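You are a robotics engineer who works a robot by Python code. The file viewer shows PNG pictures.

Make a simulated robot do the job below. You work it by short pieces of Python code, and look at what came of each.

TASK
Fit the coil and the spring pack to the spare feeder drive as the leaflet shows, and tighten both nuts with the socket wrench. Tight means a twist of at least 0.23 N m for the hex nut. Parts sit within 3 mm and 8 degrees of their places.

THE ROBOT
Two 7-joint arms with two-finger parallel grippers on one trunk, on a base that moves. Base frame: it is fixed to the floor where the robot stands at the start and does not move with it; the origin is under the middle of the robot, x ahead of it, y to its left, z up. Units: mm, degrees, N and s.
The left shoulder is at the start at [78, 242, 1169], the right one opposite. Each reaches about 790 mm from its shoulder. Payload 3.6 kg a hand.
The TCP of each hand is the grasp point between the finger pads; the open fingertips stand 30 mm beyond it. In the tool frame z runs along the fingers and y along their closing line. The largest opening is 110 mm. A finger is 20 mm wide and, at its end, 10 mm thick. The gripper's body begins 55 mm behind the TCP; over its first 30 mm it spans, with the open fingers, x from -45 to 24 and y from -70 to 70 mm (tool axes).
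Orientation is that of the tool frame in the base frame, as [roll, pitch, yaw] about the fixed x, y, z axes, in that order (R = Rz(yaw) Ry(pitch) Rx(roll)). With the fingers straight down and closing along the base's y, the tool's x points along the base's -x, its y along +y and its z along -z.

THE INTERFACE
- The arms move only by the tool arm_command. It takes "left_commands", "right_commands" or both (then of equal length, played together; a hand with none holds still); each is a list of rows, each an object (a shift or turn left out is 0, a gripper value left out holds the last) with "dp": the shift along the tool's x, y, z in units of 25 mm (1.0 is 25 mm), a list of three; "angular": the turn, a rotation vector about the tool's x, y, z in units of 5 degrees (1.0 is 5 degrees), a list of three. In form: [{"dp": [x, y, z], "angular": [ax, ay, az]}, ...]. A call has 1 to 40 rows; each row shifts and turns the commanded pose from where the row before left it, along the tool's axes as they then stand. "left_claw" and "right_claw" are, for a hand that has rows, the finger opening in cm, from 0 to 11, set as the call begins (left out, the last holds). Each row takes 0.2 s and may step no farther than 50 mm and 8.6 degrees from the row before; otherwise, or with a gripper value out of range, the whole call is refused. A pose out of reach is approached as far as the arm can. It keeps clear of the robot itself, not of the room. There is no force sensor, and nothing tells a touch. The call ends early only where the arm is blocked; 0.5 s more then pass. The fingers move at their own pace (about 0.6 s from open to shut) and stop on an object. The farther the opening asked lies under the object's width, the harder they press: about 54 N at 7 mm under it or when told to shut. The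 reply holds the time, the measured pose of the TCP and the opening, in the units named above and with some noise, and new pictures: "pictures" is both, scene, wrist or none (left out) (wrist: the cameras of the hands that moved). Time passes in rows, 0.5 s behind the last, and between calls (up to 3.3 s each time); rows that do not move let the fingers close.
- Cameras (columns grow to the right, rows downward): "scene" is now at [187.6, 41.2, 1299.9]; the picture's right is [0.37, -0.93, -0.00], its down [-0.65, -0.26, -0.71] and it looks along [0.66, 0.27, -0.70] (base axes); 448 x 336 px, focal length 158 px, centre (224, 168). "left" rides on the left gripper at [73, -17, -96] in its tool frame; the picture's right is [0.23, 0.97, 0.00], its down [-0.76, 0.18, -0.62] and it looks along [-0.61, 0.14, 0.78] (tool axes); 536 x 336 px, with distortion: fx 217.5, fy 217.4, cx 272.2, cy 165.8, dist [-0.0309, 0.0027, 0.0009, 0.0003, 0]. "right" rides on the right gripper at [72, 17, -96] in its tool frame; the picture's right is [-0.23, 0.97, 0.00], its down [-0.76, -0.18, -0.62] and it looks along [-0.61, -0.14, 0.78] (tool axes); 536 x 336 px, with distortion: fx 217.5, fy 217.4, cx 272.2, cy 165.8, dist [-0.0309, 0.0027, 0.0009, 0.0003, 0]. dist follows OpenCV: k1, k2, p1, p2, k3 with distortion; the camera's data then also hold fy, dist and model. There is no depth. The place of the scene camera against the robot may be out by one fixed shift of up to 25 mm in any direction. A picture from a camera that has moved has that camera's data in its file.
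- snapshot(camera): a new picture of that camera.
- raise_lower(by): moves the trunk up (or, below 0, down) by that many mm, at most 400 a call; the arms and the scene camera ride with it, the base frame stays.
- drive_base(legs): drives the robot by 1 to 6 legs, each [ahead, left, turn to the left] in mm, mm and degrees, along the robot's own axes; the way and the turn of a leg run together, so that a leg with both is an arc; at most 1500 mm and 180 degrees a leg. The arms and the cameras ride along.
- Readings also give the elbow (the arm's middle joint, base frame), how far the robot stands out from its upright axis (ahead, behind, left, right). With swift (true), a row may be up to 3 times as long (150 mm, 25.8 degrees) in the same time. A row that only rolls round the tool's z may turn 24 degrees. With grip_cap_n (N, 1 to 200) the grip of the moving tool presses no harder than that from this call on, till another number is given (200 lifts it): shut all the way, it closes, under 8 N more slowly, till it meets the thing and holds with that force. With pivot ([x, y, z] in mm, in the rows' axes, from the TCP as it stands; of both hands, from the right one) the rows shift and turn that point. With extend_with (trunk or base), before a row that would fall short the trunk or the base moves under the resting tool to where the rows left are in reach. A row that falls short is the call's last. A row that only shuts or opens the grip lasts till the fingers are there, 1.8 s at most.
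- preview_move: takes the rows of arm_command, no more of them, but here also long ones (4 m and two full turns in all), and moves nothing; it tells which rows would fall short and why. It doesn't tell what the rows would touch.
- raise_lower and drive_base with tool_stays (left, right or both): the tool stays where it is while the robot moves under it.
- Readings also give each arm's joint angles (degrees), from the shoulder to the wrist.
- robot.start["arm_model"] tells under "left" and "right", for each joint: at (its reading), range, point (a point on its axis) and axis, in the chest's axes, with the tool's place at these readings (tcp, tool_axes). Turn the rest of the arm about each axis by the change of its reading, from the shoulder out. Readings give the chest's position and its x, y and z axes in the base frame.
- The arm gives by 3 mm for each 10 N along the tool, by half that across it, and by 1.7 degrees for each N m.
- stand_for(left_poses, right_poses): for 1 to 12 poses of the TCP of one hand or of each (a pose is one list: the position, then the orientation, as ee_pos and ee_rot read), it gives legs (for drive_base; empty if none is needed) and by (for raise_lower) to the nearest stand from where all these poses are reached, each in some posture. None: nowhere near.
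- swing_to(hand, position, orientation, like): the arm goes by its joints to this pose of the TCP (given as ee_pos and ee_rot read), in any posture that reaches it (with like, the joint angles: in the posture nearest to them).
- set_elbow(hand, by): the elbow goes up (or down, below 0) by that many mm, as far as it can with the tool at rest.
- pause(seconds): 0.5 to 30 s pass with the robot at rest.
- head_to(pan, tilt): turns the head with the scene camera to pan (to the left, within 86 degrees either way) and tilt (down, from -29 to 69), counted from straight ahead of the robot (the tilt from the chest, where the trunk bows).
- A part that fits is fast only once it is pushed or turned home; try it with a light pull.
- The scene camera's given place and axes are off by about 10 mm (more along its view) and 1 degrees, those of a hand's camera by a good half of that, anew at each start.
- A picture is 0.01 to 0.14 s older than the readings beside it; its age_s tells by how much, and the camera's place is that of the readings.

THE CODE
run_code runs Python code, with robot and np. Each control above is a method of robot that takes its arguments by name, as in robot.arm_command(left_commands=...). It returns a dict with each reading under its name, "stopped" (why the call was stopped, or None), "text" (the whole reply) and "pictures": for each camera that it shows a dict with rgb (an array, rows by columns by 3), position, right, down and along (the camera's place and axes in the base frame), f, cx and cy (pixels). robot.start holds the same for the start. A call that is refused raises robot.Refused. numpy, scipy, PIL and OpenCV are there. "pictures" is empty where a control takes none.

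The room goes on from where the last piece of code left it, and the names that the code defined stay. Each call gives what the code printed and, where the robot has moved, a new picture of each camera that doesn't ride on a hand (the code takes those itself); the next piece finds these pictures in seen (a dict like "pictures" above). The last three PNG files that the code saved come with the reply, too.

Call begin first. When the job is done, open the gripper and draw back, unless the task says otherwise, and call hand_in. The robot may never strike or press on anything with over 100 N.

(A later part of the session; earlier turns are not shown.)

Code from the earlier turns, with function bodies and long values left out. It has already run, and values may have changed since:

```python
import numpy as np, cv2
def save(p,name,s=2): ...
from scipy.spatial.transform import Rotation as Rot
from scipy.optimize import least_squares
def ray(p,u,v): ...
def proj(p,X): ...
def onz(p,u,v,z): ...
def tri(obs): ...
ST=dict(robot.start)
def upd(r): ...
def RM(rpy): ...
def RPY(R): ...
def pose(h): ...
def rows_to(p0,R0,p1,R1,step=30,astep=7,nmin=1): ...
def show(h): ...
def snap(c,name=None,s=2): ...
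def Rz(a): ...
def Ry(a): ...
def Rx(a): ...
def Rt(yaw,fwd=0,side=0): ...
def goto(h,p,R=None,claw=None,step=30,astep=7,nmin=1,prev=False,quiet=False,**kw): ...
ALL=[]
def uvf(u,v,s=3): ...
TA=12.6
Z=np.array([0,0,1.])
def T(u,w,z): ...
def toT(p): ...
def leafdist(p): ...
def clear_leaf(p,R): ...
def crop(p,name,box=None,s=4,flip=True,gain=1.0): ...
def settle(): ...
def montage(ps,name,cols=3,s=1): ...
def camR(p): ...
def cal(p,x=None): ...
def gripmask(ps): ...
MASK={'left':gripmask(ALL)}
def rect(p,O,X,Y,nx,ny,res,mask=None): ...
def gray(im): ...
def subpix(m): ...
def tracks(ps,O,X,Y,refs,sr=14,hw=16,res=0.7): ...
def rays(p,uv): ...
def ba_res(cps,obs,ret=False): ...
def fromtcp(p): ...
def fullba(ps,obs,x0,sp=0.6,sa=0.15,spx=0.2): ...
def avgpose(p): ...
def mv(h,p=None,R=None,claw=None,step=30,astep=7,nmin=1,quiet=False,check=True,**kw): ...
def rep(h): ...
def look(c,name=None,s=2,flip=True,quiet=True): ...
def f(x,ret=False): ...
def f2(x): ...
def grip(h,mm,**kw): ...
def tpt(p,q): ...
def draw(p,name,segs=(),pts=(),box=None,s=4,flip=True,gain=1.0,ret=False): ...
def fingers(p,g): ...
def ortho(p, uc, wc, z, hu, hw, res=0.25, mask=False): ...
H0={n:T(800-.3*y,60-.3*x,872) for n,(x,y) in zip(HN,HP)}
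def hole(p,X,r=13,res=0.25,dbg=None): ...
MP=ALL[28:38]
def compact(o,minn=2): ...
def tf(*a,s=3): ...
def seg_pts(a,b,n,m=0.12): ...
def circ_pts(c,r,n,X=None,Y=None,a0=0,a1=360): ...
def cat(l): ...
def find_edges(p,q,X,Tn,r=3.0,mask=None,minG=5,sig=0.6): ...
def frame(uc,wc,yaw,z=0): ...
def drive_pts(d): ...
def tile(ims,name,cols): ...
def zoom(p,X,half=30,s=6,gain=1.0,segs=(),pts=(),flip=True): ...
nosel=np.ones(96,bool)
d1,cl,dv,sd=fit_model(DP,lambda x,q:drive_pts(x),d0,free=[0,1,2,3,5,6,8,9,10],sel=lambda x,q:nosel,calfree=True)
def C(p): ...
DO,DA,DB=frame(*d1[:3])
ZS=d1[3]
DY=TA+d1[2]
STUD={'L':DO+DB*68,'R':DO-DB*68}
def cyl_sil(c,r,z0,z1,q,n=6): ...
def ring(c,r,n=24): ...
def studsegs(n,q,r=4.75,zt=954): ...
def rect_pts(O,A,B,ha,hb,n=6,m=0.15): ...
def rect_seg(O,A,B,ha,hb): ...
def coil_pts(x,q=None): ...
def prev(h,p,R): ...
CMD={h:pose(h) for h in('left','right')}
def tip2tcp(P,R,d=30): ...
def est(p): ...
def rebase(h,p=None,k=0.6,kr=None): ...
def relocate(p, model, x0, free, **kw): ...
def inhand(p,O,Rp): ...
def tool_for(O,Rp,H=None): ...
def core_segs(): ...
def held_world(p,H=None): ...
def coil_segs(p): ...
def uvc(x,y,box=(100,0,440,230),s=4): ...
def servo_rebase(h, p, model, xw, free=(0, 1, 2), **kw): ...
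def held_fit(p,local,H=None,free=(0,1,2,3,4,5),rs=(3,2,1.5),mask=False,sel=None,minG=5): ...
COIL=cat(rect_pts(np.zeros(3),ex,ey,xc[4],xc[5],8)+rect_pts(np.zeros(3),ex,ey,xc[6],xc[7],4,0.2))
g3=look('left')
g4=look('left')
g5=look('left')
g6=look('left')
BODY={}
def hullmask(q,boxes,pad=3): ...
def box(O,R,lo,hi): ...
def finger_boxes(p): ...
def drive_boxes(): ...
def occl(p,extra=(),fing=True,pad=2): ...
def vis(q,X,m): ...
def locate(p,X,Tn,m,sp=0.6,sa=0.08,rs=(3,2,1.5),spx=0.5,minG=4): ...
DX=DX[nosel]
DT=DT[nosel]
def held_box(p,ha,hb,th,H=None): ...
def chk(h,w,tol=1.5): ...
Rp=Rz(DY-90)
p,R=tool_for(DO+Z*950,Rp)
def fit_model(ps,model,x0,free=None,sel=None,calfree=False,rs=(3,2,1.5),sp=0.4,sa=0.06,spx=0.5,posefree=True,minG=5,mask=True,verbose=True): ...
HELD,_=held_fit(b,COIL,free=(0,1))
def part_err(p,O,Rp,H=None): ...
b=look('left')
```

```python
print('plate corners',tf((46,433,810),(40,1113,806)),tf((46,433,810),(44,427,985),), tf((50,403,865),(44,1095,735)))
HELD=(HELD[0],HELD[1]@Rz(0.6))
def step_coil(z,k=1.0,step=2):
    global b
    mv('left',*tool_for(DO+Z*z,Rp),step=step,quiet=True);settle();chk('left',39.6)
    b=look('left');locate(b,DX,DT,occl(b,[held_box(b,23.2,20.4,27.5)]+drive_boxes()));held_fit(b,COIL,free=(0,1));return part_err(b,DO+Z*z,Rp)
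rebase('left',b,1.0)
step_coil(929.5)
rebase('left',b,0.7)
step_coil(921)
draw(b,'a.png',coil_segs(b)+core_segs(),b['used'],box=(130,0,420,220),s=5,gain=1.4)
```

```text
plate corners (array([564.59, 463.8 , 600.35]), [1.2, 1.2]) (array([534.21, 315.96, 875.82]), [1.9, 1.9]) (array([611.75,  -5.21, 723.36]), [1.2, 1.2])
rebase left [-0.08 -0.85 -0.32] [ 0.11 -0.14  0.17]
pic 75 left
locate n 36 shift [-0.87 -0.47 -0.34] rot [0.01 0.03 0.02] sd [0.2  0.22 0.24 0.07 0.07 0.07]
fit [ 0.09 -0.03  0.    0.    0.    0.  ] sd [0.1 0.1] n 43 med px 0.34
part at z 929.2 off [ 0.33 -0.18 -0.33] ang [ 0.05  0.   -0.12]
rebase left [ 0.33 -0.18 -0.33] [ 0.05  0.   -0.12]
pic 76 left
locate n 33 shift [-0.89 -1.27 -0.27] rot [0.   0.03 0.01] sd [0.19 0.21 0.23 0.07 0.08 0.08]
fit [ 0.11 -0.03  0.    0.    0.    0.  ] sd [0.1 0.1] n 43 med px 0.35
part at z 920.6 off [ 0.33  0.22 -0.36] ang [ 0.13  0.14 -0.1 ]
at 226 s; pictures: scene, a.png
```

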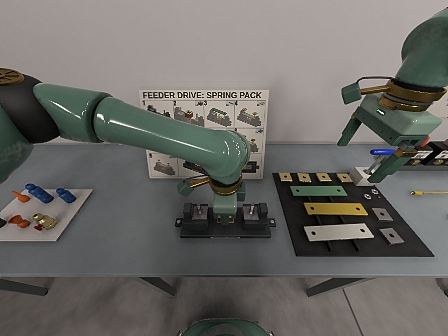

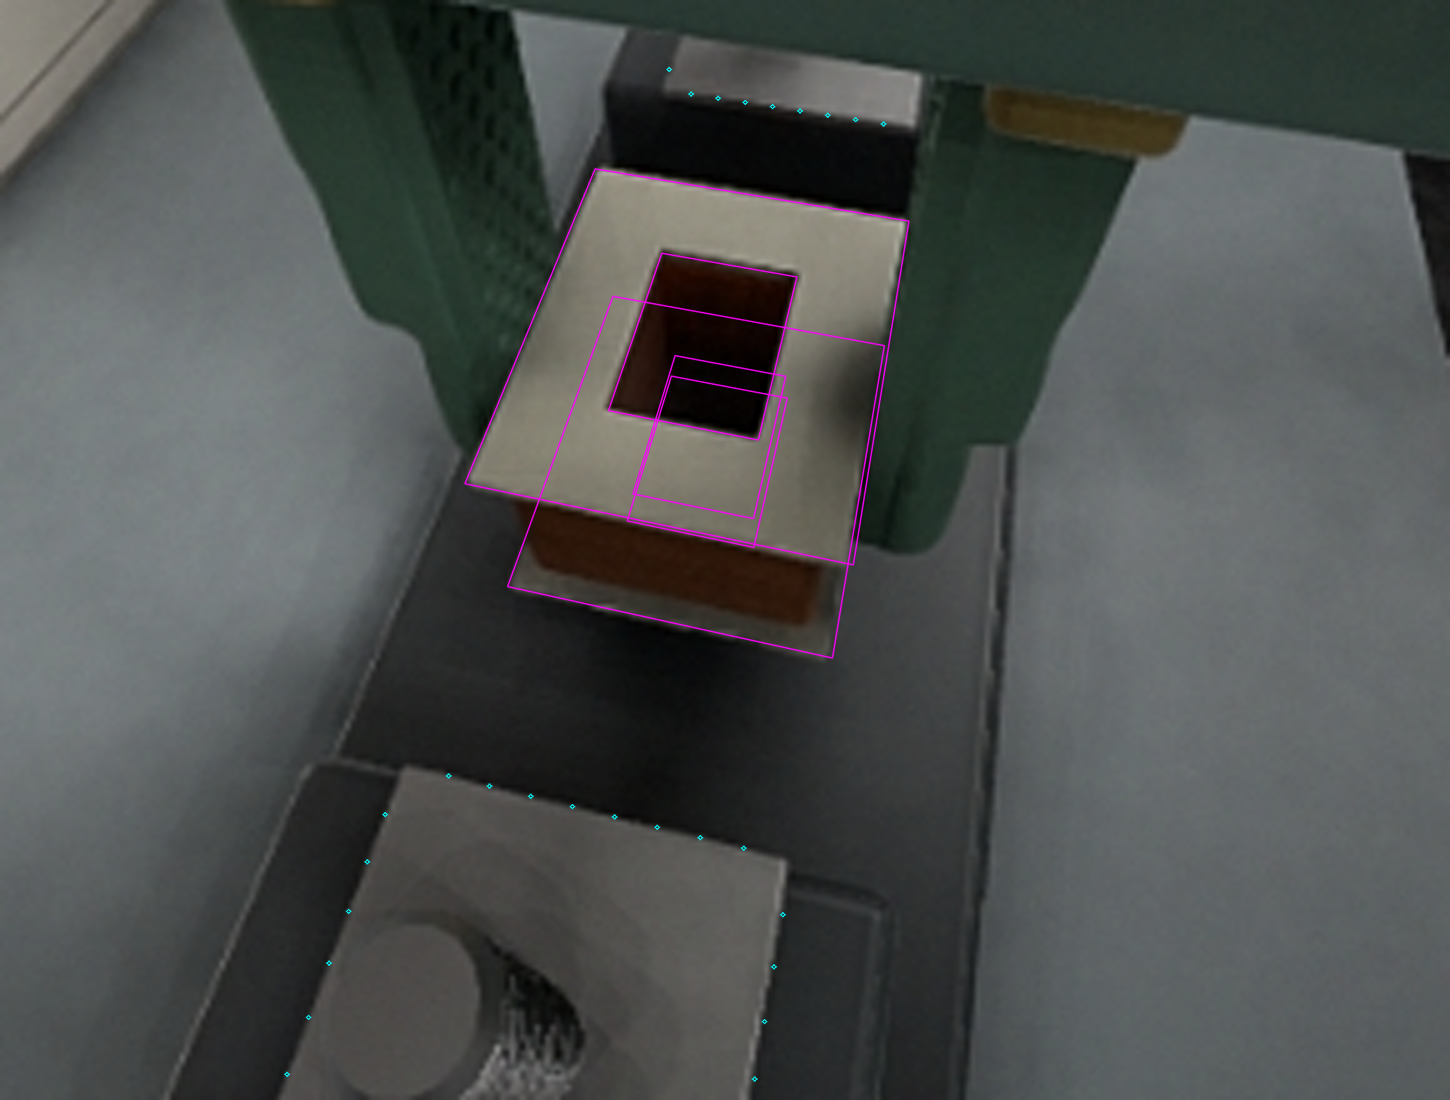

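```python
for z in [908,901,898,895.5,893]:
    d,a=step_coil(z)
    if d[2]>1.0: break
draw(b,'a.png',core_segs(),b['used'],box=(130,0,420,220),s=5,gain=1.4)
```

```text
pic 77 left
locate n 19 shift [-0.87 -0.21 -0.37] rot [-0.    0.03 -0.  ] sd [0.16 0.22 0.36 0.08 0.08 0.08]
fit [ 0.02 -0.09  0.    0.    0.    0.  ] sd [0.1  0.11] n 42 med px 0.39
part at z 908.0 off [-0.04 -0.13 -0.05] ang [ 0.09  0.04 -0.12]
pic 78 left
locate n 19 shift [-1.04 -0.41  0.22] rot [-0.01  0.03 -0.  ] sd [0.15 0.2  0.33 0.08 0.08 0.08]
fit [0.19 0.24 0.   0.   0.   0.  ] sd [0.09 0.13] n 42 med px 0.36
part at z 900.8 off [-0.84 -0.17 -0.2 ] ang [ 0.08  0.03 -0.15]
pic 79 left
locate n 18 shift [-0.78 -0.21  0.14] rot [-0.01  0.02 -0.  ] sd [0.14 0.19 0.31 0.08 0.08 0.08]
fit [0.23 0.49 0.   0.   0.   0.  ] sd [0.08 0.11] n 38 med px 0.25
part at z 897.9 off [-0.61 -0.15 -0.1 ] ang [ 0.05  0.   -0.12]
pic 80 left
locate n 18 shift [-0.41  0.24  0.06] rot [ 0.01  0.01 -0.  ] sd [0.14 0.19 0.31 0.08 0.08 0.08]
fit [0.19 0.56 0.   0.   0.   0.  ] sd [0.08 0.11] n 33 med px 0.2
part at z 896.1 off [-0.41 -0.15  0.58] ang [ 0.05 -0.02 -0.08]
pic 81 left
locate n 18 shift [-0.48  0.21  0.09] rot [ 0.01  0.01 -0.  ] sd [0.14 0.19 0.31 0.08 0.08 0.08]
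fit [0.18 0.58 0.   0.   0.   0.  ] sd [0.08 0.1 ] n 32 med px 0.19
part at z 896.0 off [-0.42 -0.16  3.05] ang [ 0.05  0.08 -0.08]
at 234 s; pictures: scene, a.png
```

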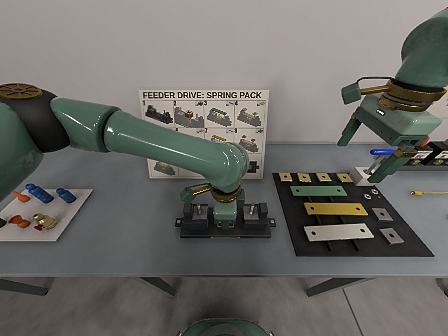

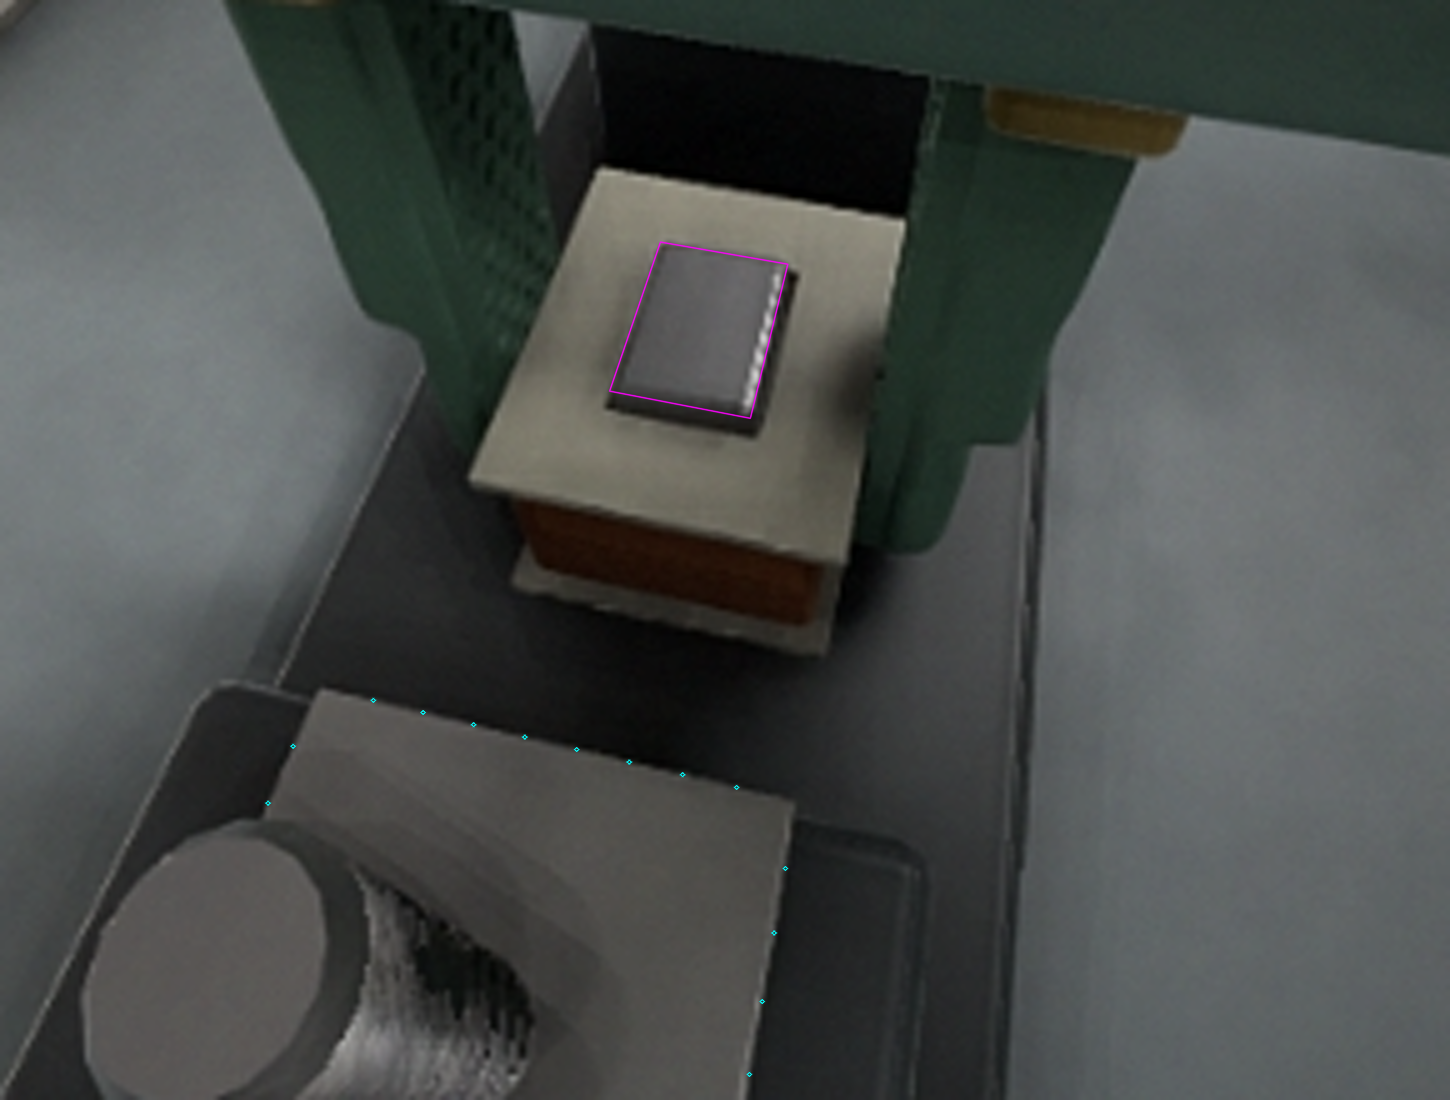

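```python
step_coil(890.5)
mv('left',*tool_for(DO+Z*895.5,Rp),step=2)
grip('left',56)
mv('left',CMD['left'][0]+Z*75,step=8); settle(); b=look('left')
mv('left',T(560,300,1030),step=15,claw=110)
mv('left',T(540,420,1060),step=20)
crop(b,'a.png',(130,0,420,220),5,gain=1.4)
```

```text
pic 82 left
locate n 18 shift [-0.45  0.23  0.15] rot [ 0.01  0.01 -0.  ] sd [0.14 0.19 0.31 0.08 0.08 0.08]
fit [0.19 0.56 0.   0.   0.   0.  ] sd [0.08 0.11] n 33 med px 0.19
part at z 896.1 off [-0.42 -0.14  5.6 ] ang [ 0.05  0.14 -0.08]
left T [576.42 198.23 903.9 ] err [ 0.23 -0.41  0.01] ang [ 0.    0.1  -0.11] grip 39.6 J [ 103   11 -109  107  114  -85   29]
left grip 55.6
left T [576.23 200.12 980.  ] err [0.04 1.47 1.11] ang [-0.4   0.01 -0.21] grip 55.6 J [ 113   13 -104  109  126  -90   29]
pic 83 left
left T [ 559.67  301.58 1031.1 ] err [-0.33  1.58  1.1 ] ang [-0.2   0.   -0.11] grip 110.2 J [ 121   33 -103  124  133  -94   26]
left T [ 540.11  420.81 1059.3 ] err [ 0.11  0.81 -0.7 ] ang [-0.1   0.   -0.11] grip 110.2 J [ 128   58 -105  134  140 -105   16]
at 244 s; pictures: scene, a.png
```

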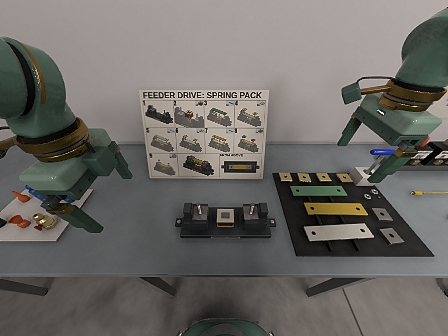

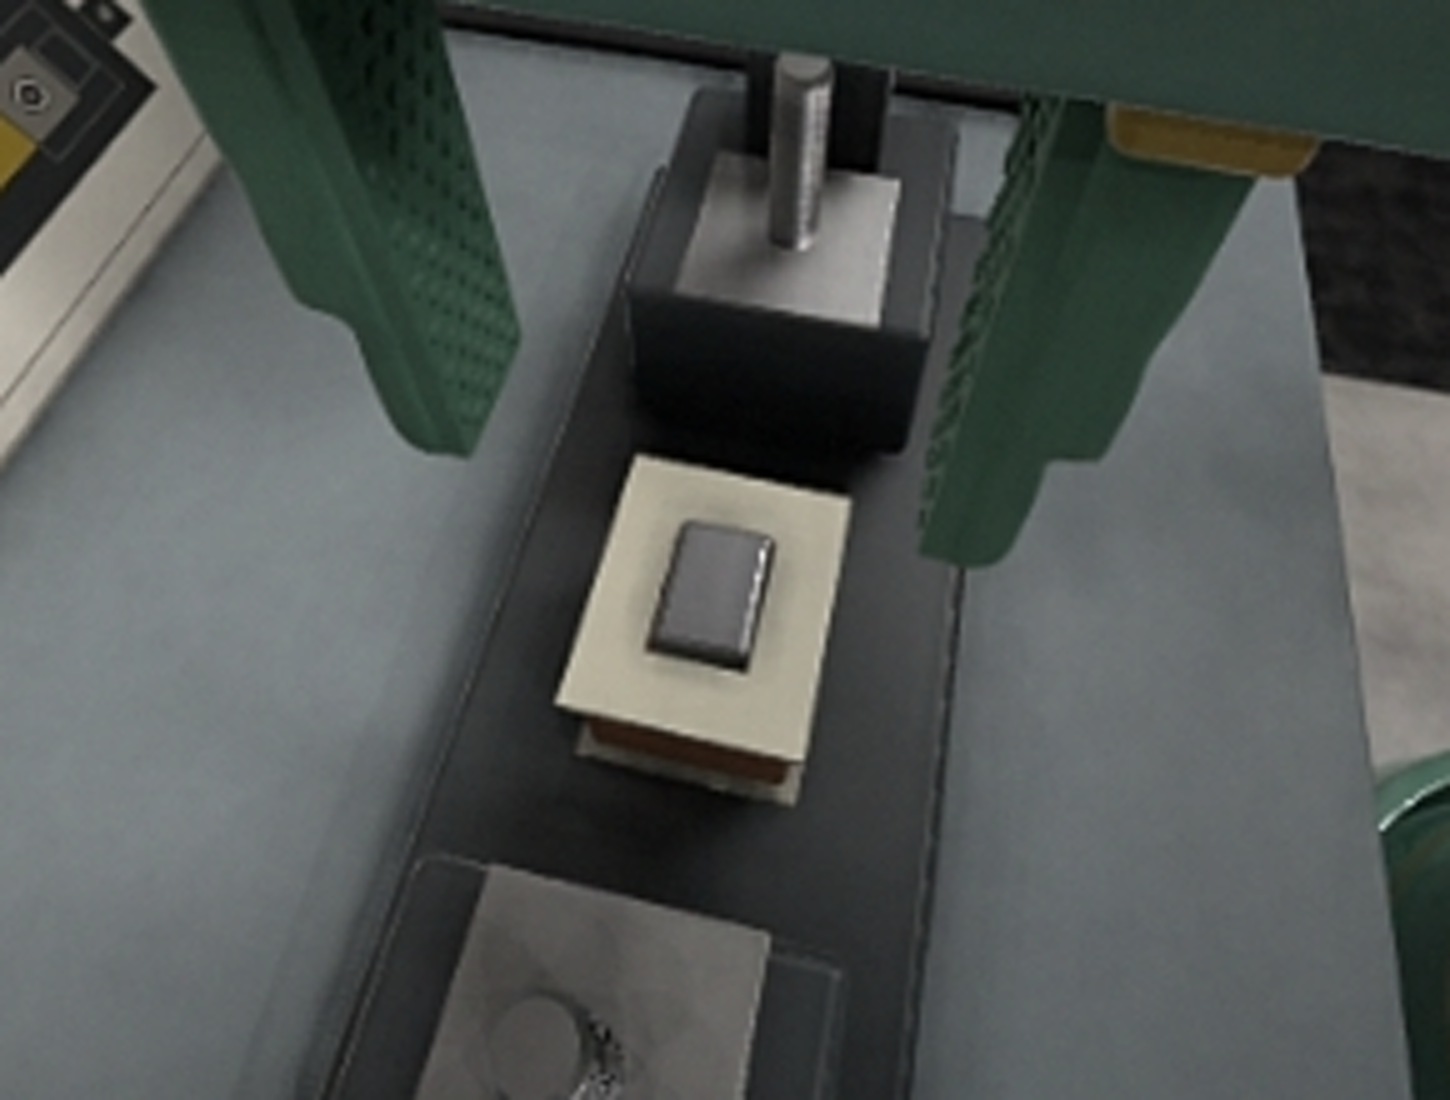

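```python
def leaf_pts(x,q=None,n=14):
    O,A,B=frame(x[0],x[1],x[2],x[3]);ha,hb,hp,r=x[4:8]
    cs=[O+A*a*ha+B*b*hb for a,b in[(-1,1),(-1,-1),(1,-1),(1,1),(-1,1)]]
    return cat([seg_pts(cs[i],cs[i+1],n if i%2==0 else 6,0.04 if i%2==0 else .15) for i in range(4)]+[circ_pts(O+B*s_*hp,r,12,A,B) for s_ in(1,-1)])
def sq_pts(x,q=None):
    O,A,B=frame(x[0],x[1],x[2],x[3]);return cat(rect_pts(O,A,B,x[4],x[5],7)+[circ_pts(O,x[6],12,A,B)])
PART={}
for n in 'gyw':
    a,b_=toT(H0[n+'L']),toT(H0[n+'R']);c=(a+b_)/2;d=a-b_
    PART[n]=fit_model(MP,leaf_pts,[c[0],c[1],np.degrees(np.arctan2(-d[0],d[1])),c[2],19,87,68,5.2])[0]
for n,y in[('s1',0),('s2',-5),('s3',0),('s4',0),('p1',-5),('p2',6)]:
    c=toT(H0[n]);PART[n]=fit_model(MP,sq_pts,[c[0],c[1],y,c[2],19,19,5.2])[0]
tile([zoom(ALL[i],T(*PART[n][[0,1,3]]),28,7,1.5,pts=sq_pts(PART[n])[0]) for i,n in[(29,'s2'),(35,'s2'),(32,'s4'),(31,'s4'),(32,'p1'),(32,'p2'),(35,'p1'),(34,'p1')]]+[zoom(ALL[i],H0[n],28,7,1.5,pts=leaf_pts(PART[n[0]])[0]) for i,n in[(29,'gL'),(34,'gR'),(50,'wL'),(46,'yL')]],'a.png',4)
```

```text
fit [ 677.14 -110.98   -0.07  870.83   19.38   87.61   68.34    5.03] sd [0.16 0.16 0.04 0.56 0.06 0.2  0.16 0.04] n 506 med px 0.09
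fit [ 609.63 -133.63   -1.21  871.     19.37   87.56   68.25    5.05] sd [0.19 0.18 0.05 0.59 0.06 0.21 0.16 0.05] n 496 med px 0.08
fit [ 538.95 -107.05    2.79  871.23   19.39   87.49   68.24    5.06] sd [0.33 0.17 0.05 0.62 0.07 0.21 0.17 0.05] n 488 med px 0.11
fit [739.05 -19.28  -0.38 871.55  19.56  19.38   5.  ] sd [0.27 0.32 0.3  0.72 0.09 0.09 0.07] n 222 med px 0.08
fit [735.66 -85.42  -4.89 871.86  19.46  19.3    5.05] sd [0.25 0.19 0.23 0.66 0.08 0.07 0.06] n 296 med px 0.09
fit [ 736.17 -155.6    -0.37  872.35   19.49   19.26    5.06] sd [0.26 0.22 0.28 0.65 0.09 0.1  0.08] n 218 med px 0.09
fit [ 733.39 -228.33   -0.25  872.39   19.48   19.33    4.92] sd [0.35 0.44 0.32 0.75 0.09 0.1  0.08] n 223 med px 0.1
fit [ 592.74 -267.29   -3.95  867.62   19.16   19.06    5.11] sd [0.33 0.71 0.39 1.14 0.12 0.13 0.1 ] n 159 med px 0.06
fit [ 529.56 -248.36    5.92  866.83   19.1    19.      5.21] sd [0.61 0.66 0.34 1.26 0.13 0.12 0.09] n 153 med px 0.09
at 244 s; pictures: a.png
```

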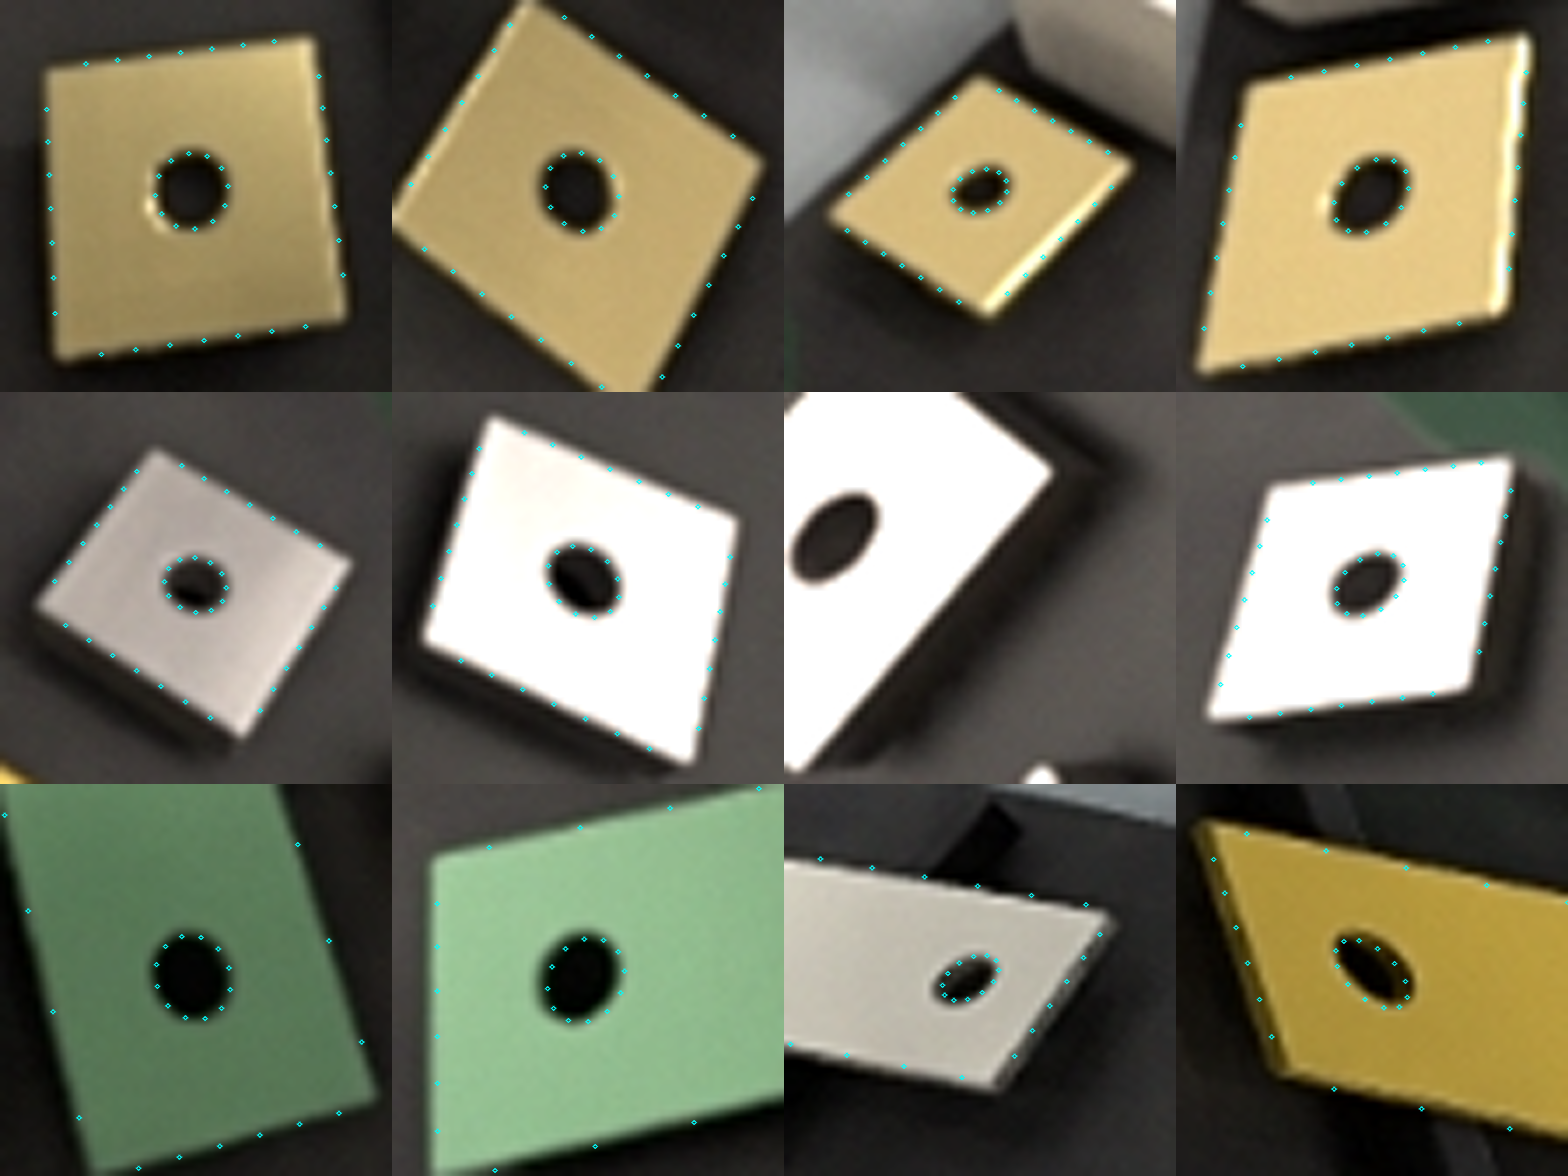

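```python
def partframe(x):
    return T(x[0],x[1],x[3]),Rz(TA+x[2])
def selvis(p,extra=()):
    m=occl(p,extra,pad=3)
    return lambda model:(lambda x,q:vis(q,model(x,q)[0],m))
def sight(h,model,xw,free=(0,1,2),kz=0.6,rs=(4,2,1.5)):
    settle();p=look(h)
    x=relocate(p,model,xw,list(free),sel=selvis(p)(model),rs=rs); e,Re=est(p)
    true=e+T(xw[0]-x[0],xw[1]-x[1],0);c,Rc_=CMD[h]; d=true-c; d[2]*=kz
    rv=Rot.from_matrix(Re@Rc_.T).as_rotvec()
    CMD[h]=(c+d,Rot.from_rotvec(0.5*rv).as_matrix()@Rc_); print('  hand off',toT(d),'rot',toT(np.degrees(rv)),'dyaw %.2f'%(x[2]-xw[2])); return p,x
def grasp_pose(x,off,depth,dyaw=-90):
    O,Rp=partframe(x);R=Rt(TA+x[2]+dyaw);return O+Rp[:,1]*off+Z*(30-depth),R
xg=PART['g'].copy()
p,R=grasp_pose(xg,10,8)
mv('right',p+Z*70,R,claw=47)
sight('right',leaf_pts,xg)
mv('right',p+Z*16,R,step=10)
b,x=sight('right',leaf_pts,xg)
draw(b,'a.png',fingers(b,b['grip']),leaf_pts(x)[0],box=(130,0,420,240),s=4,gain=1.2)
```

```text
right T [ 676.69 -101.36  961.9 ] err [-0.46 -0.37 -0.93] ang [ 0.1  -0.1   0.27] grip 47.4 J [ 116   54 -116  102 -110   90  -72]
pic 84 right
fit [ 677.14 -110.95   -0.06  870.83   19.38   87.61   68.34    5.03] sd [0.08 0.12 0.08] n 60 med px 0.1
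  hand off [-0.3  -0.76 -0.34] rot [ 0.09 -0.28  0.34] dyaw 0.01
right T [ 675.81 -100.24  910.3 ] err [-1.34  0.74  1.47] ang [-0.   -0.1  -0.13] grip 47.4 J [ 109   53 -116  101 -112   84  -68]
pic 85 right
fit [ 676.81 -111.69   -0.06  870.83   19.38   87.61   68.34    5.03] sd [0.07 0.12 0.07] n 60 med px 0.16
  hand off [-1.48 -0.17  0.69] rot [ 0.05 -0.14 -0.12] dyaw 0.01
at 248 s; pictures: scene, a.png
```

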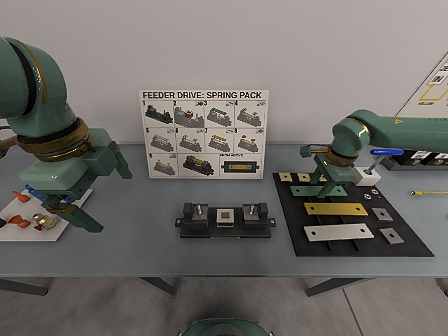

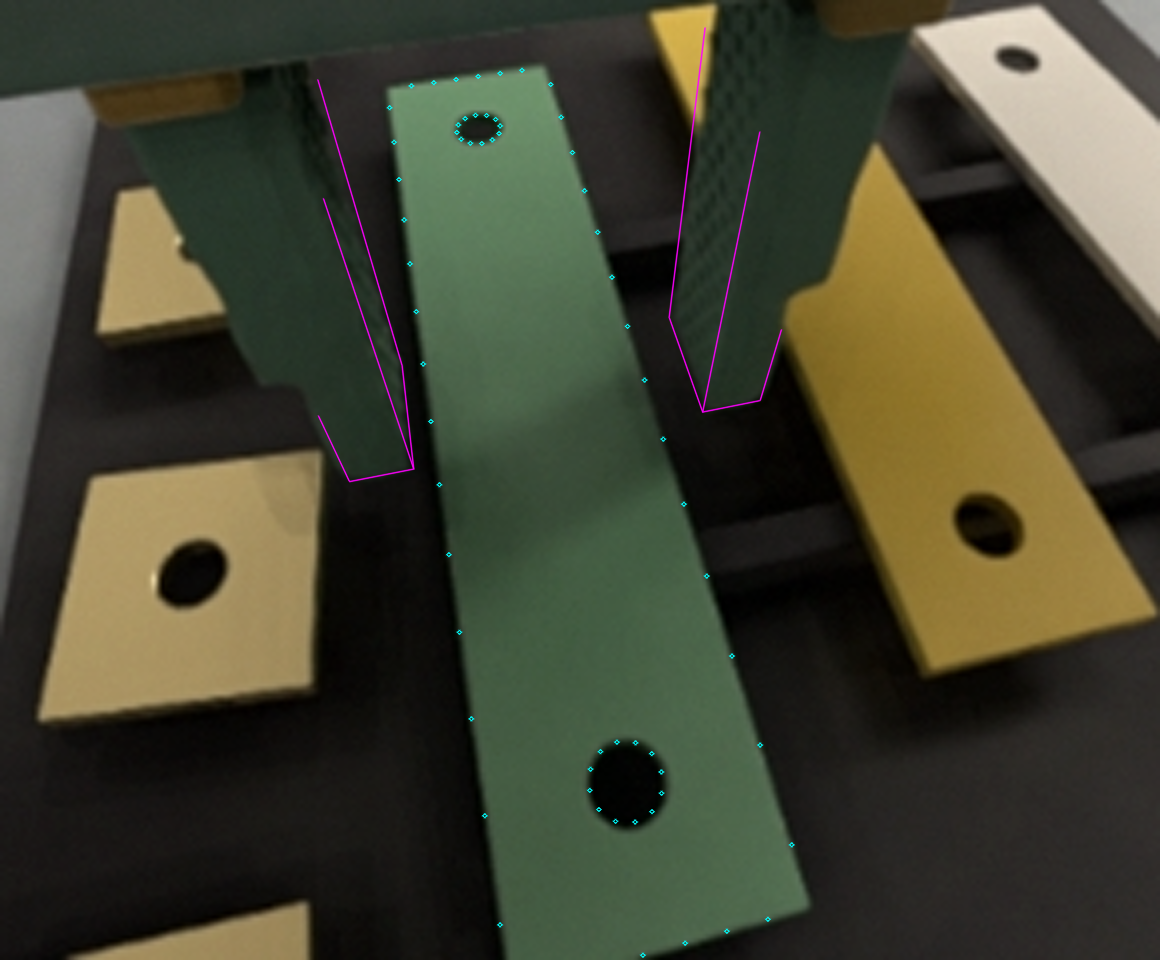

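```python
def local(model,x):
    x=np.array(x,float).copy();X,Tn=model(x,None);O,Rp=partframe(x);return (X-O)@Rp,Tn@Rp
def hsel(p,loc,H=None):
    m=occl(p,pad=2);O,R=held_world(p,H);ok=vis(C(p),O+loc[0]@R.T,m);return lambda x,q:ok
def hfit(p,free=(0,1,5),H=None,**kw): return held_fit(p,LOC,H,free,sel=hsel(p,LOC,H),**kw)
mv('right',p,R,step=4)
b,x=sight('right',leaf_pts,xg)
mv('right',p,R)
GW=grip('right',0,grip_cap_n=35);settle();rep('right');g0=look('right')
LOC=local(leaf_pts,xg);HELD=inhand(g0,*partframe(xg))
HELD,_=hfit(g0,(0,1,2,5));print(HELD[0],RPY(HELD[1]));hfit(g0,range(6))
mv('right',p+Z*8,step=2);settle();g1=look('right');hfit(g1,range(6))
O,Rr=held_world(g1);draw(g1,'a.png',(),O+LOC[0]@Rr.T,box=(130,0,420,240),s=4,gain=1.2)
```

```text
right T [ 677.25 -100.66  895.9 ] err [0.1  0.32 3.07] ang [-0.   -0.1  -0.13] grip 47.4 J [ 107   52 -116  100 -112   82  -67]
pic 86 right
fit [ 677.7  -111.07   -0.11  870.83   19.38   87.61   68.34    5.03] sd [0.08 0.09 0.08] n 41 med px 0.27
  hand off [0.   0.31 1.16] rot [ 0.07 -0.13 -0.13] dyaw -0.04
right T [ 677.81 -101.81  891.3 ] err [ 0.66 -0.83 -1.53] ang [-0.   -0.1  -0.13] grip 47.4 J [ 106   52 -116  100 -112   82  -67]
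right grip 37.0
right T [ 677.74 -100.77  892.  ] err [ 0.59  0.21 -0.83] ang [-0.   -0.1  -0.13] grip 37.0 J [ 106   52 -116  100 -112   82  -67]
pic 87 right
fit [ 0.23 -0.3  -0.16  0.    0.    0.02] sd [0.08 0.09 0.25 0.08] n 41 med px 0.22
[-10.42  -0.02  20.97] [179.94  -0.17  89.86]
fit [-0.09  0.02  0.06 -0.1  -1.97  0.04] sd [0.1  0.09 0.4  0.32 2.06 0.08] n 41 med px 0.13
right T [ 678.58 -100.24  901.2 ] err [1.43 0.74 0.37] ang [ 0.1  -0.   -0.13] grip 37.0 J [ 107   52 -116  100 -112   83  -68]
pic 88 right
fit [ 0.04  0.08 -0.49 -0.56  2.04 -0.  ] sd [0.11 0.09 0.29 0.24 2.09 0.08] n 40 med px 0.17
at 255 s; pictures: scene, a.png
```

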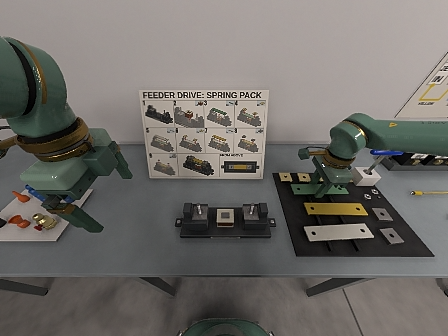

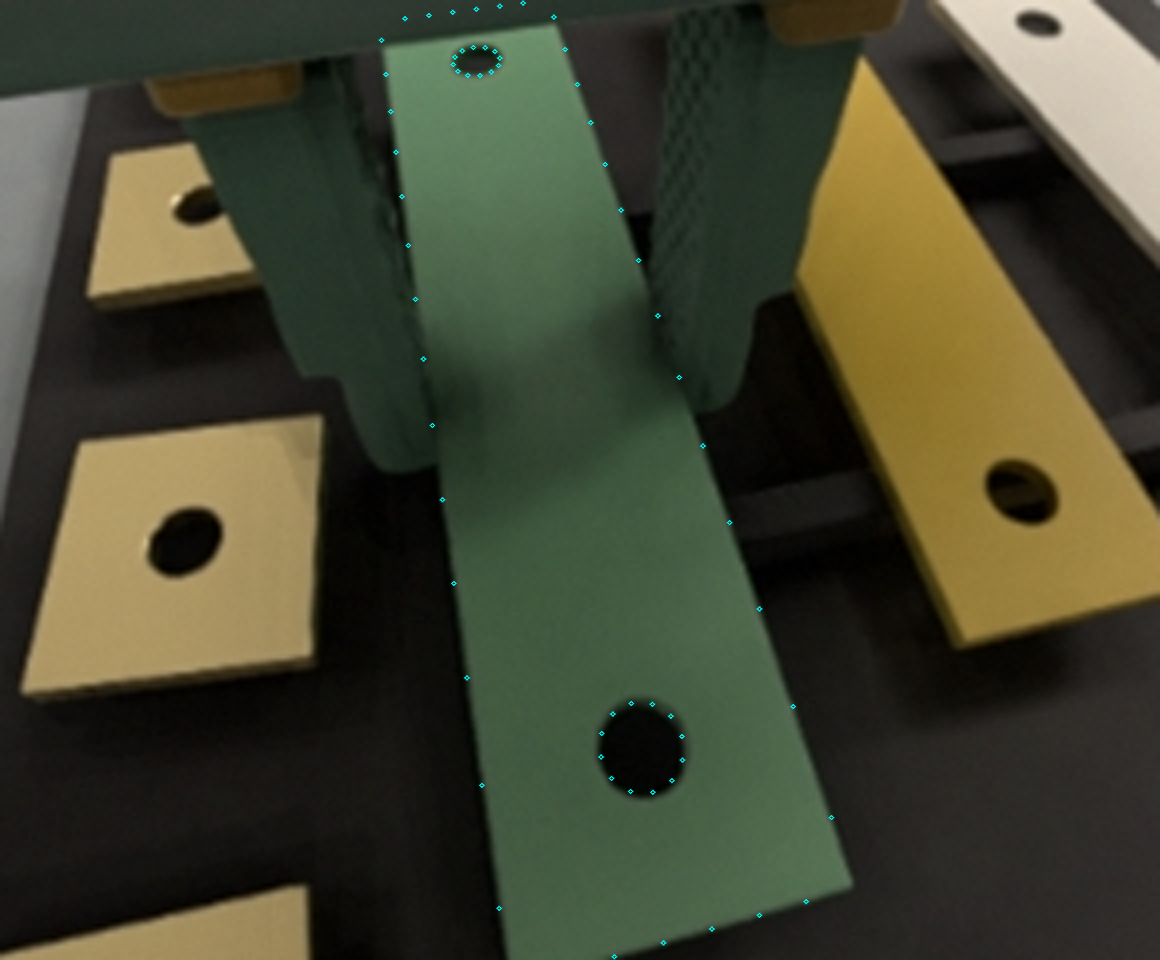

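```python
m=np.zeros((336,536),np.uint8);cv2.fillPoly(m,[np.array([(0,336),(0,290),(110,253),(480,205.5),(536,255),(536,336)]).astype(int)],1);BODY['right']=m>0
HELD,_=hfit(g1,(0,1,2,3,5));print(HELD[0],RPY(HELD[1]))
Rp=Rz(DY)
mv('right',CMD['right'][0]+Z*25,step=4);chk('right',GW)
mv('right',T(620,-40,1000),step=7);chk('right',GW)
mv('right',*tool_for(DO+Z*978,Rp),step=8);chk('right',GW)
settle();b=rebase('right',None,0.8);hfit(b,(0,1,2,3,5))
mv('right',*tool_for(DO+Z*964,Rp),step=4);settle();b=look('right')
def held_pts(p,H=None): O,R=held_world(p,H);return O+LOC[0]@R.T
ZT=954.5
draw(b,'a.png',[ring(STUD[n]+Z*ZT,4) for n in'LR'],held_pts(b),box=(130,0,420,240),s=4,gain=1.4)
part_err(b,DO+Z*964,Rp)
```

```text
fit [-0.02  0.1  -0.31 -0.58  0.    0.02] sd [0.08 0.09 0.27 0.22 0.07] n 44 med px 0.18
[-10.32  -0.04  21.28] [179.36  -0.17  89.84]
right T [ 679.52 -101.07  925.1 ] err [ 2.37 -0.08 -0.73] ang [ 0.1  -0.   -0.13] grip 37.0 J [ 110   53 -116  101 -111   86  -69]
right T [621.75 -40.92 999.6 ] err [ 1.75 -0.92 -0.4 ] ang [ 0.1  -0.   -0.13] grip 37.0 J [ 121   53 -113  118 -109   95  -57]
right T [576.62 206.9  998.  ] err [ 0.51 -1.14 -1.39] ang [-0.04  0.17  0.35] grip 37.0 J [ 113   12 -100  108 -108   94  -25]
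pic 89 right
rebase right [ 1.49 -2.39 -1.11] [-0.03  0.14  0.31]
fit [-0.04  0.37 -0.01 -0.21  0.    0.03] sd [0.08 0.12 0.3  0.23 0.07] n 42 med px 0.16
right T [576.46 209.39 985.3 ] err [ 0.35  1.36 -0.09] ang [-0.14 -0.33 -0.35] grip 37.0 J [ 111   11 -101  108 -109   93  -23]
pic 90 right
part at z 963.7 off [ 0.37  0.23 -0.33] ang [-0.14 -0.3  -0.3 ]
at 269 s; pictures: scene, a.png
```

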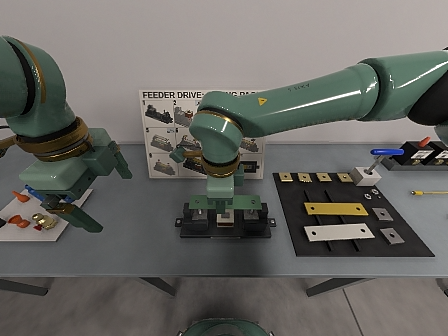

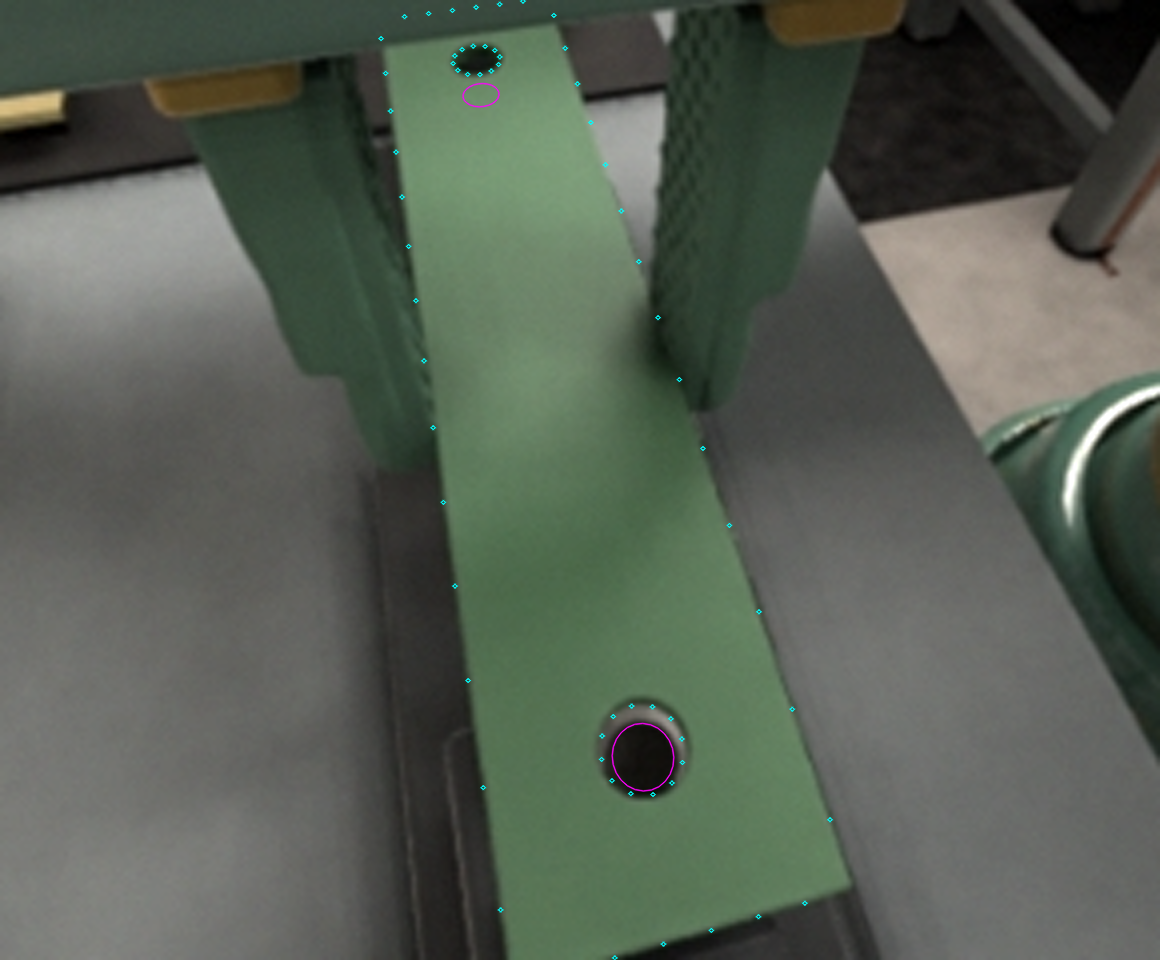

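```python
def tipfit(p,n,r=4.3,rs=(3,2,1.5),z=None,sel=None):
    z=ZT if z is None else z
    c=toT(STUD[n]);x=relocate(p,lambda x,q:circ_pts(T(x[0],x[1],z),x[2],24),[c[0],c[1],r],[0,1,2],rs=rs,minG=2,sel=sel);print('  tip seen off the model',x[:2]-c[:2]);return x
rebase('right',b,0.7)
mv('right',*tool_for(DO+Z*959.8,Rp),step=2);settle();b=look('right');part_err(b,DO+Z*959.8,Rp)
x=tipfit(b,'L',rs=(2,1.5))
O,R=held_world(b)
tile([zoom(b,STUD['L']+Z*ZT,18,20,1.8),zoom(b,STUD['L']+Z*ZT,18,20,1.8,segs=[ring(T(x[0],x[1],ZT),x[2]),ring(O+R[:,1]*68.3,5.5)])],'a.png',2)
```

```text
rebase right [ 0.31  0.29 -0.35] [-0.14 -0.3  -0.3 ]
right T [574.95 208.6  980.1 ] err [-1.16  0.57 -1.09] ang [-0.14 -0.03 -0.05] grip 37.0 J [ 111   11 -102  108 -109   92  -23]
pic 91 right
part at z 960.4 off [-1.34  0.25  0.59] ang [-0.14  0.06  0.04]
fit [575.48 265.93   4.85] sd [0.08 0.09 0.06] n 23 med px 0.13
  tip seen off the model [-0.92 -0.02]
at 271 s; pictures: scene, a.png
```

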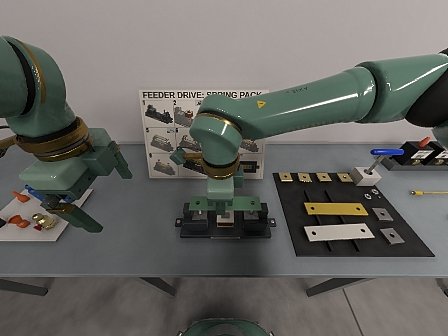

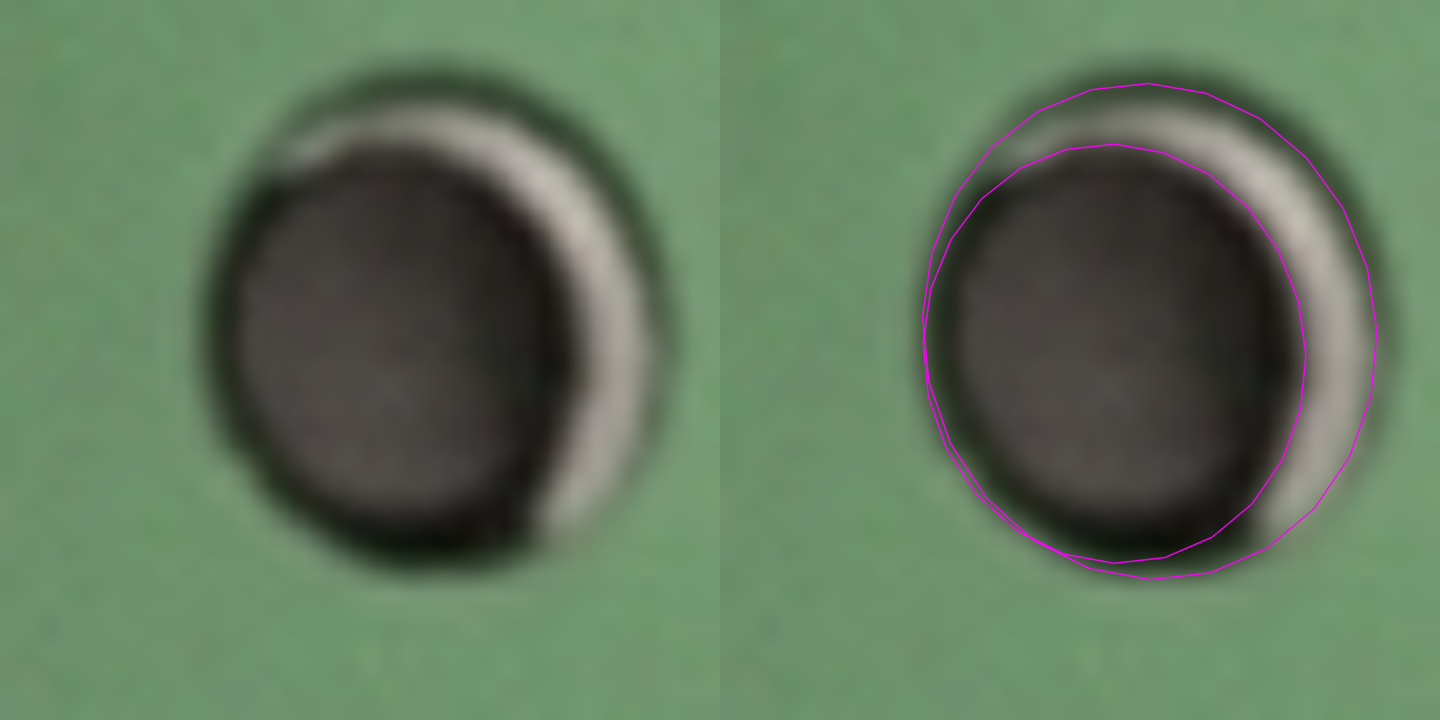

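```python
def shift_belief(h,d,rv=None):
    c,R=CMD[h];CMD[h]=(c+T(*d),R)
def step_part(O,z,free=(0,1,2,3,5),step=1.5,h='right'):
    global b
    mv(h,*tool_for(O+Z*z,Rp),step=step,quiet=True);settle();chk(h,GW)
    b=look(h);_,x=hfit(b,free);d,a=part_err(b,O+Z*z,Rp);return d,x
shift_belief('right',(-0.6,0.2,0))
step_part(DO,959);b1=b
step_part(DO,954);b2=b
step_part(DO,950)
tile([zoom(p,STUD['L']+Z*ZT,18,14,1.8) for p in(b1,b2,b)],'a.png',3)
draw(b,'b.png',[ring(STUD[n]+Z*ZT,4) for n in'LR'],held_pts(b),box=(130,0,420,240),s=4,gain=1.4)
```

```text
pic 92 right
fit [ 0.05 -0.07 -1.35 -1.08  0.   -0.11] sd [0.08 0.09 0.35 0.28 0.08] n 44 med px 0.2
part at z 958.2 off [ 0.59  0.36 -0.83] ang [-0.14  0.01  0.04]
pic 93 right
fit [-0.01  0.04 -0.6  -0.23  0.    0.01] sd [0.09 0.08 0.29 0.25 0.08] n 42 med px 0.23
part at z 954.2 off [ 0.28 -0.22  0.17] ang [-0.15 -0.   -0.02]
pic 94 right
fit [ 0.06 -0.04 -0.29 -0.04  0.    0.11] sd [0.09 0.09 0.28 0.24 0.08] n 42 med px 0.22
part at z 949.6 off [ 0.25 -0.06 -0.36] ang [-0.21 -0.02  0.03]
at 275 s; pictures: scene, a.png, b.png
```

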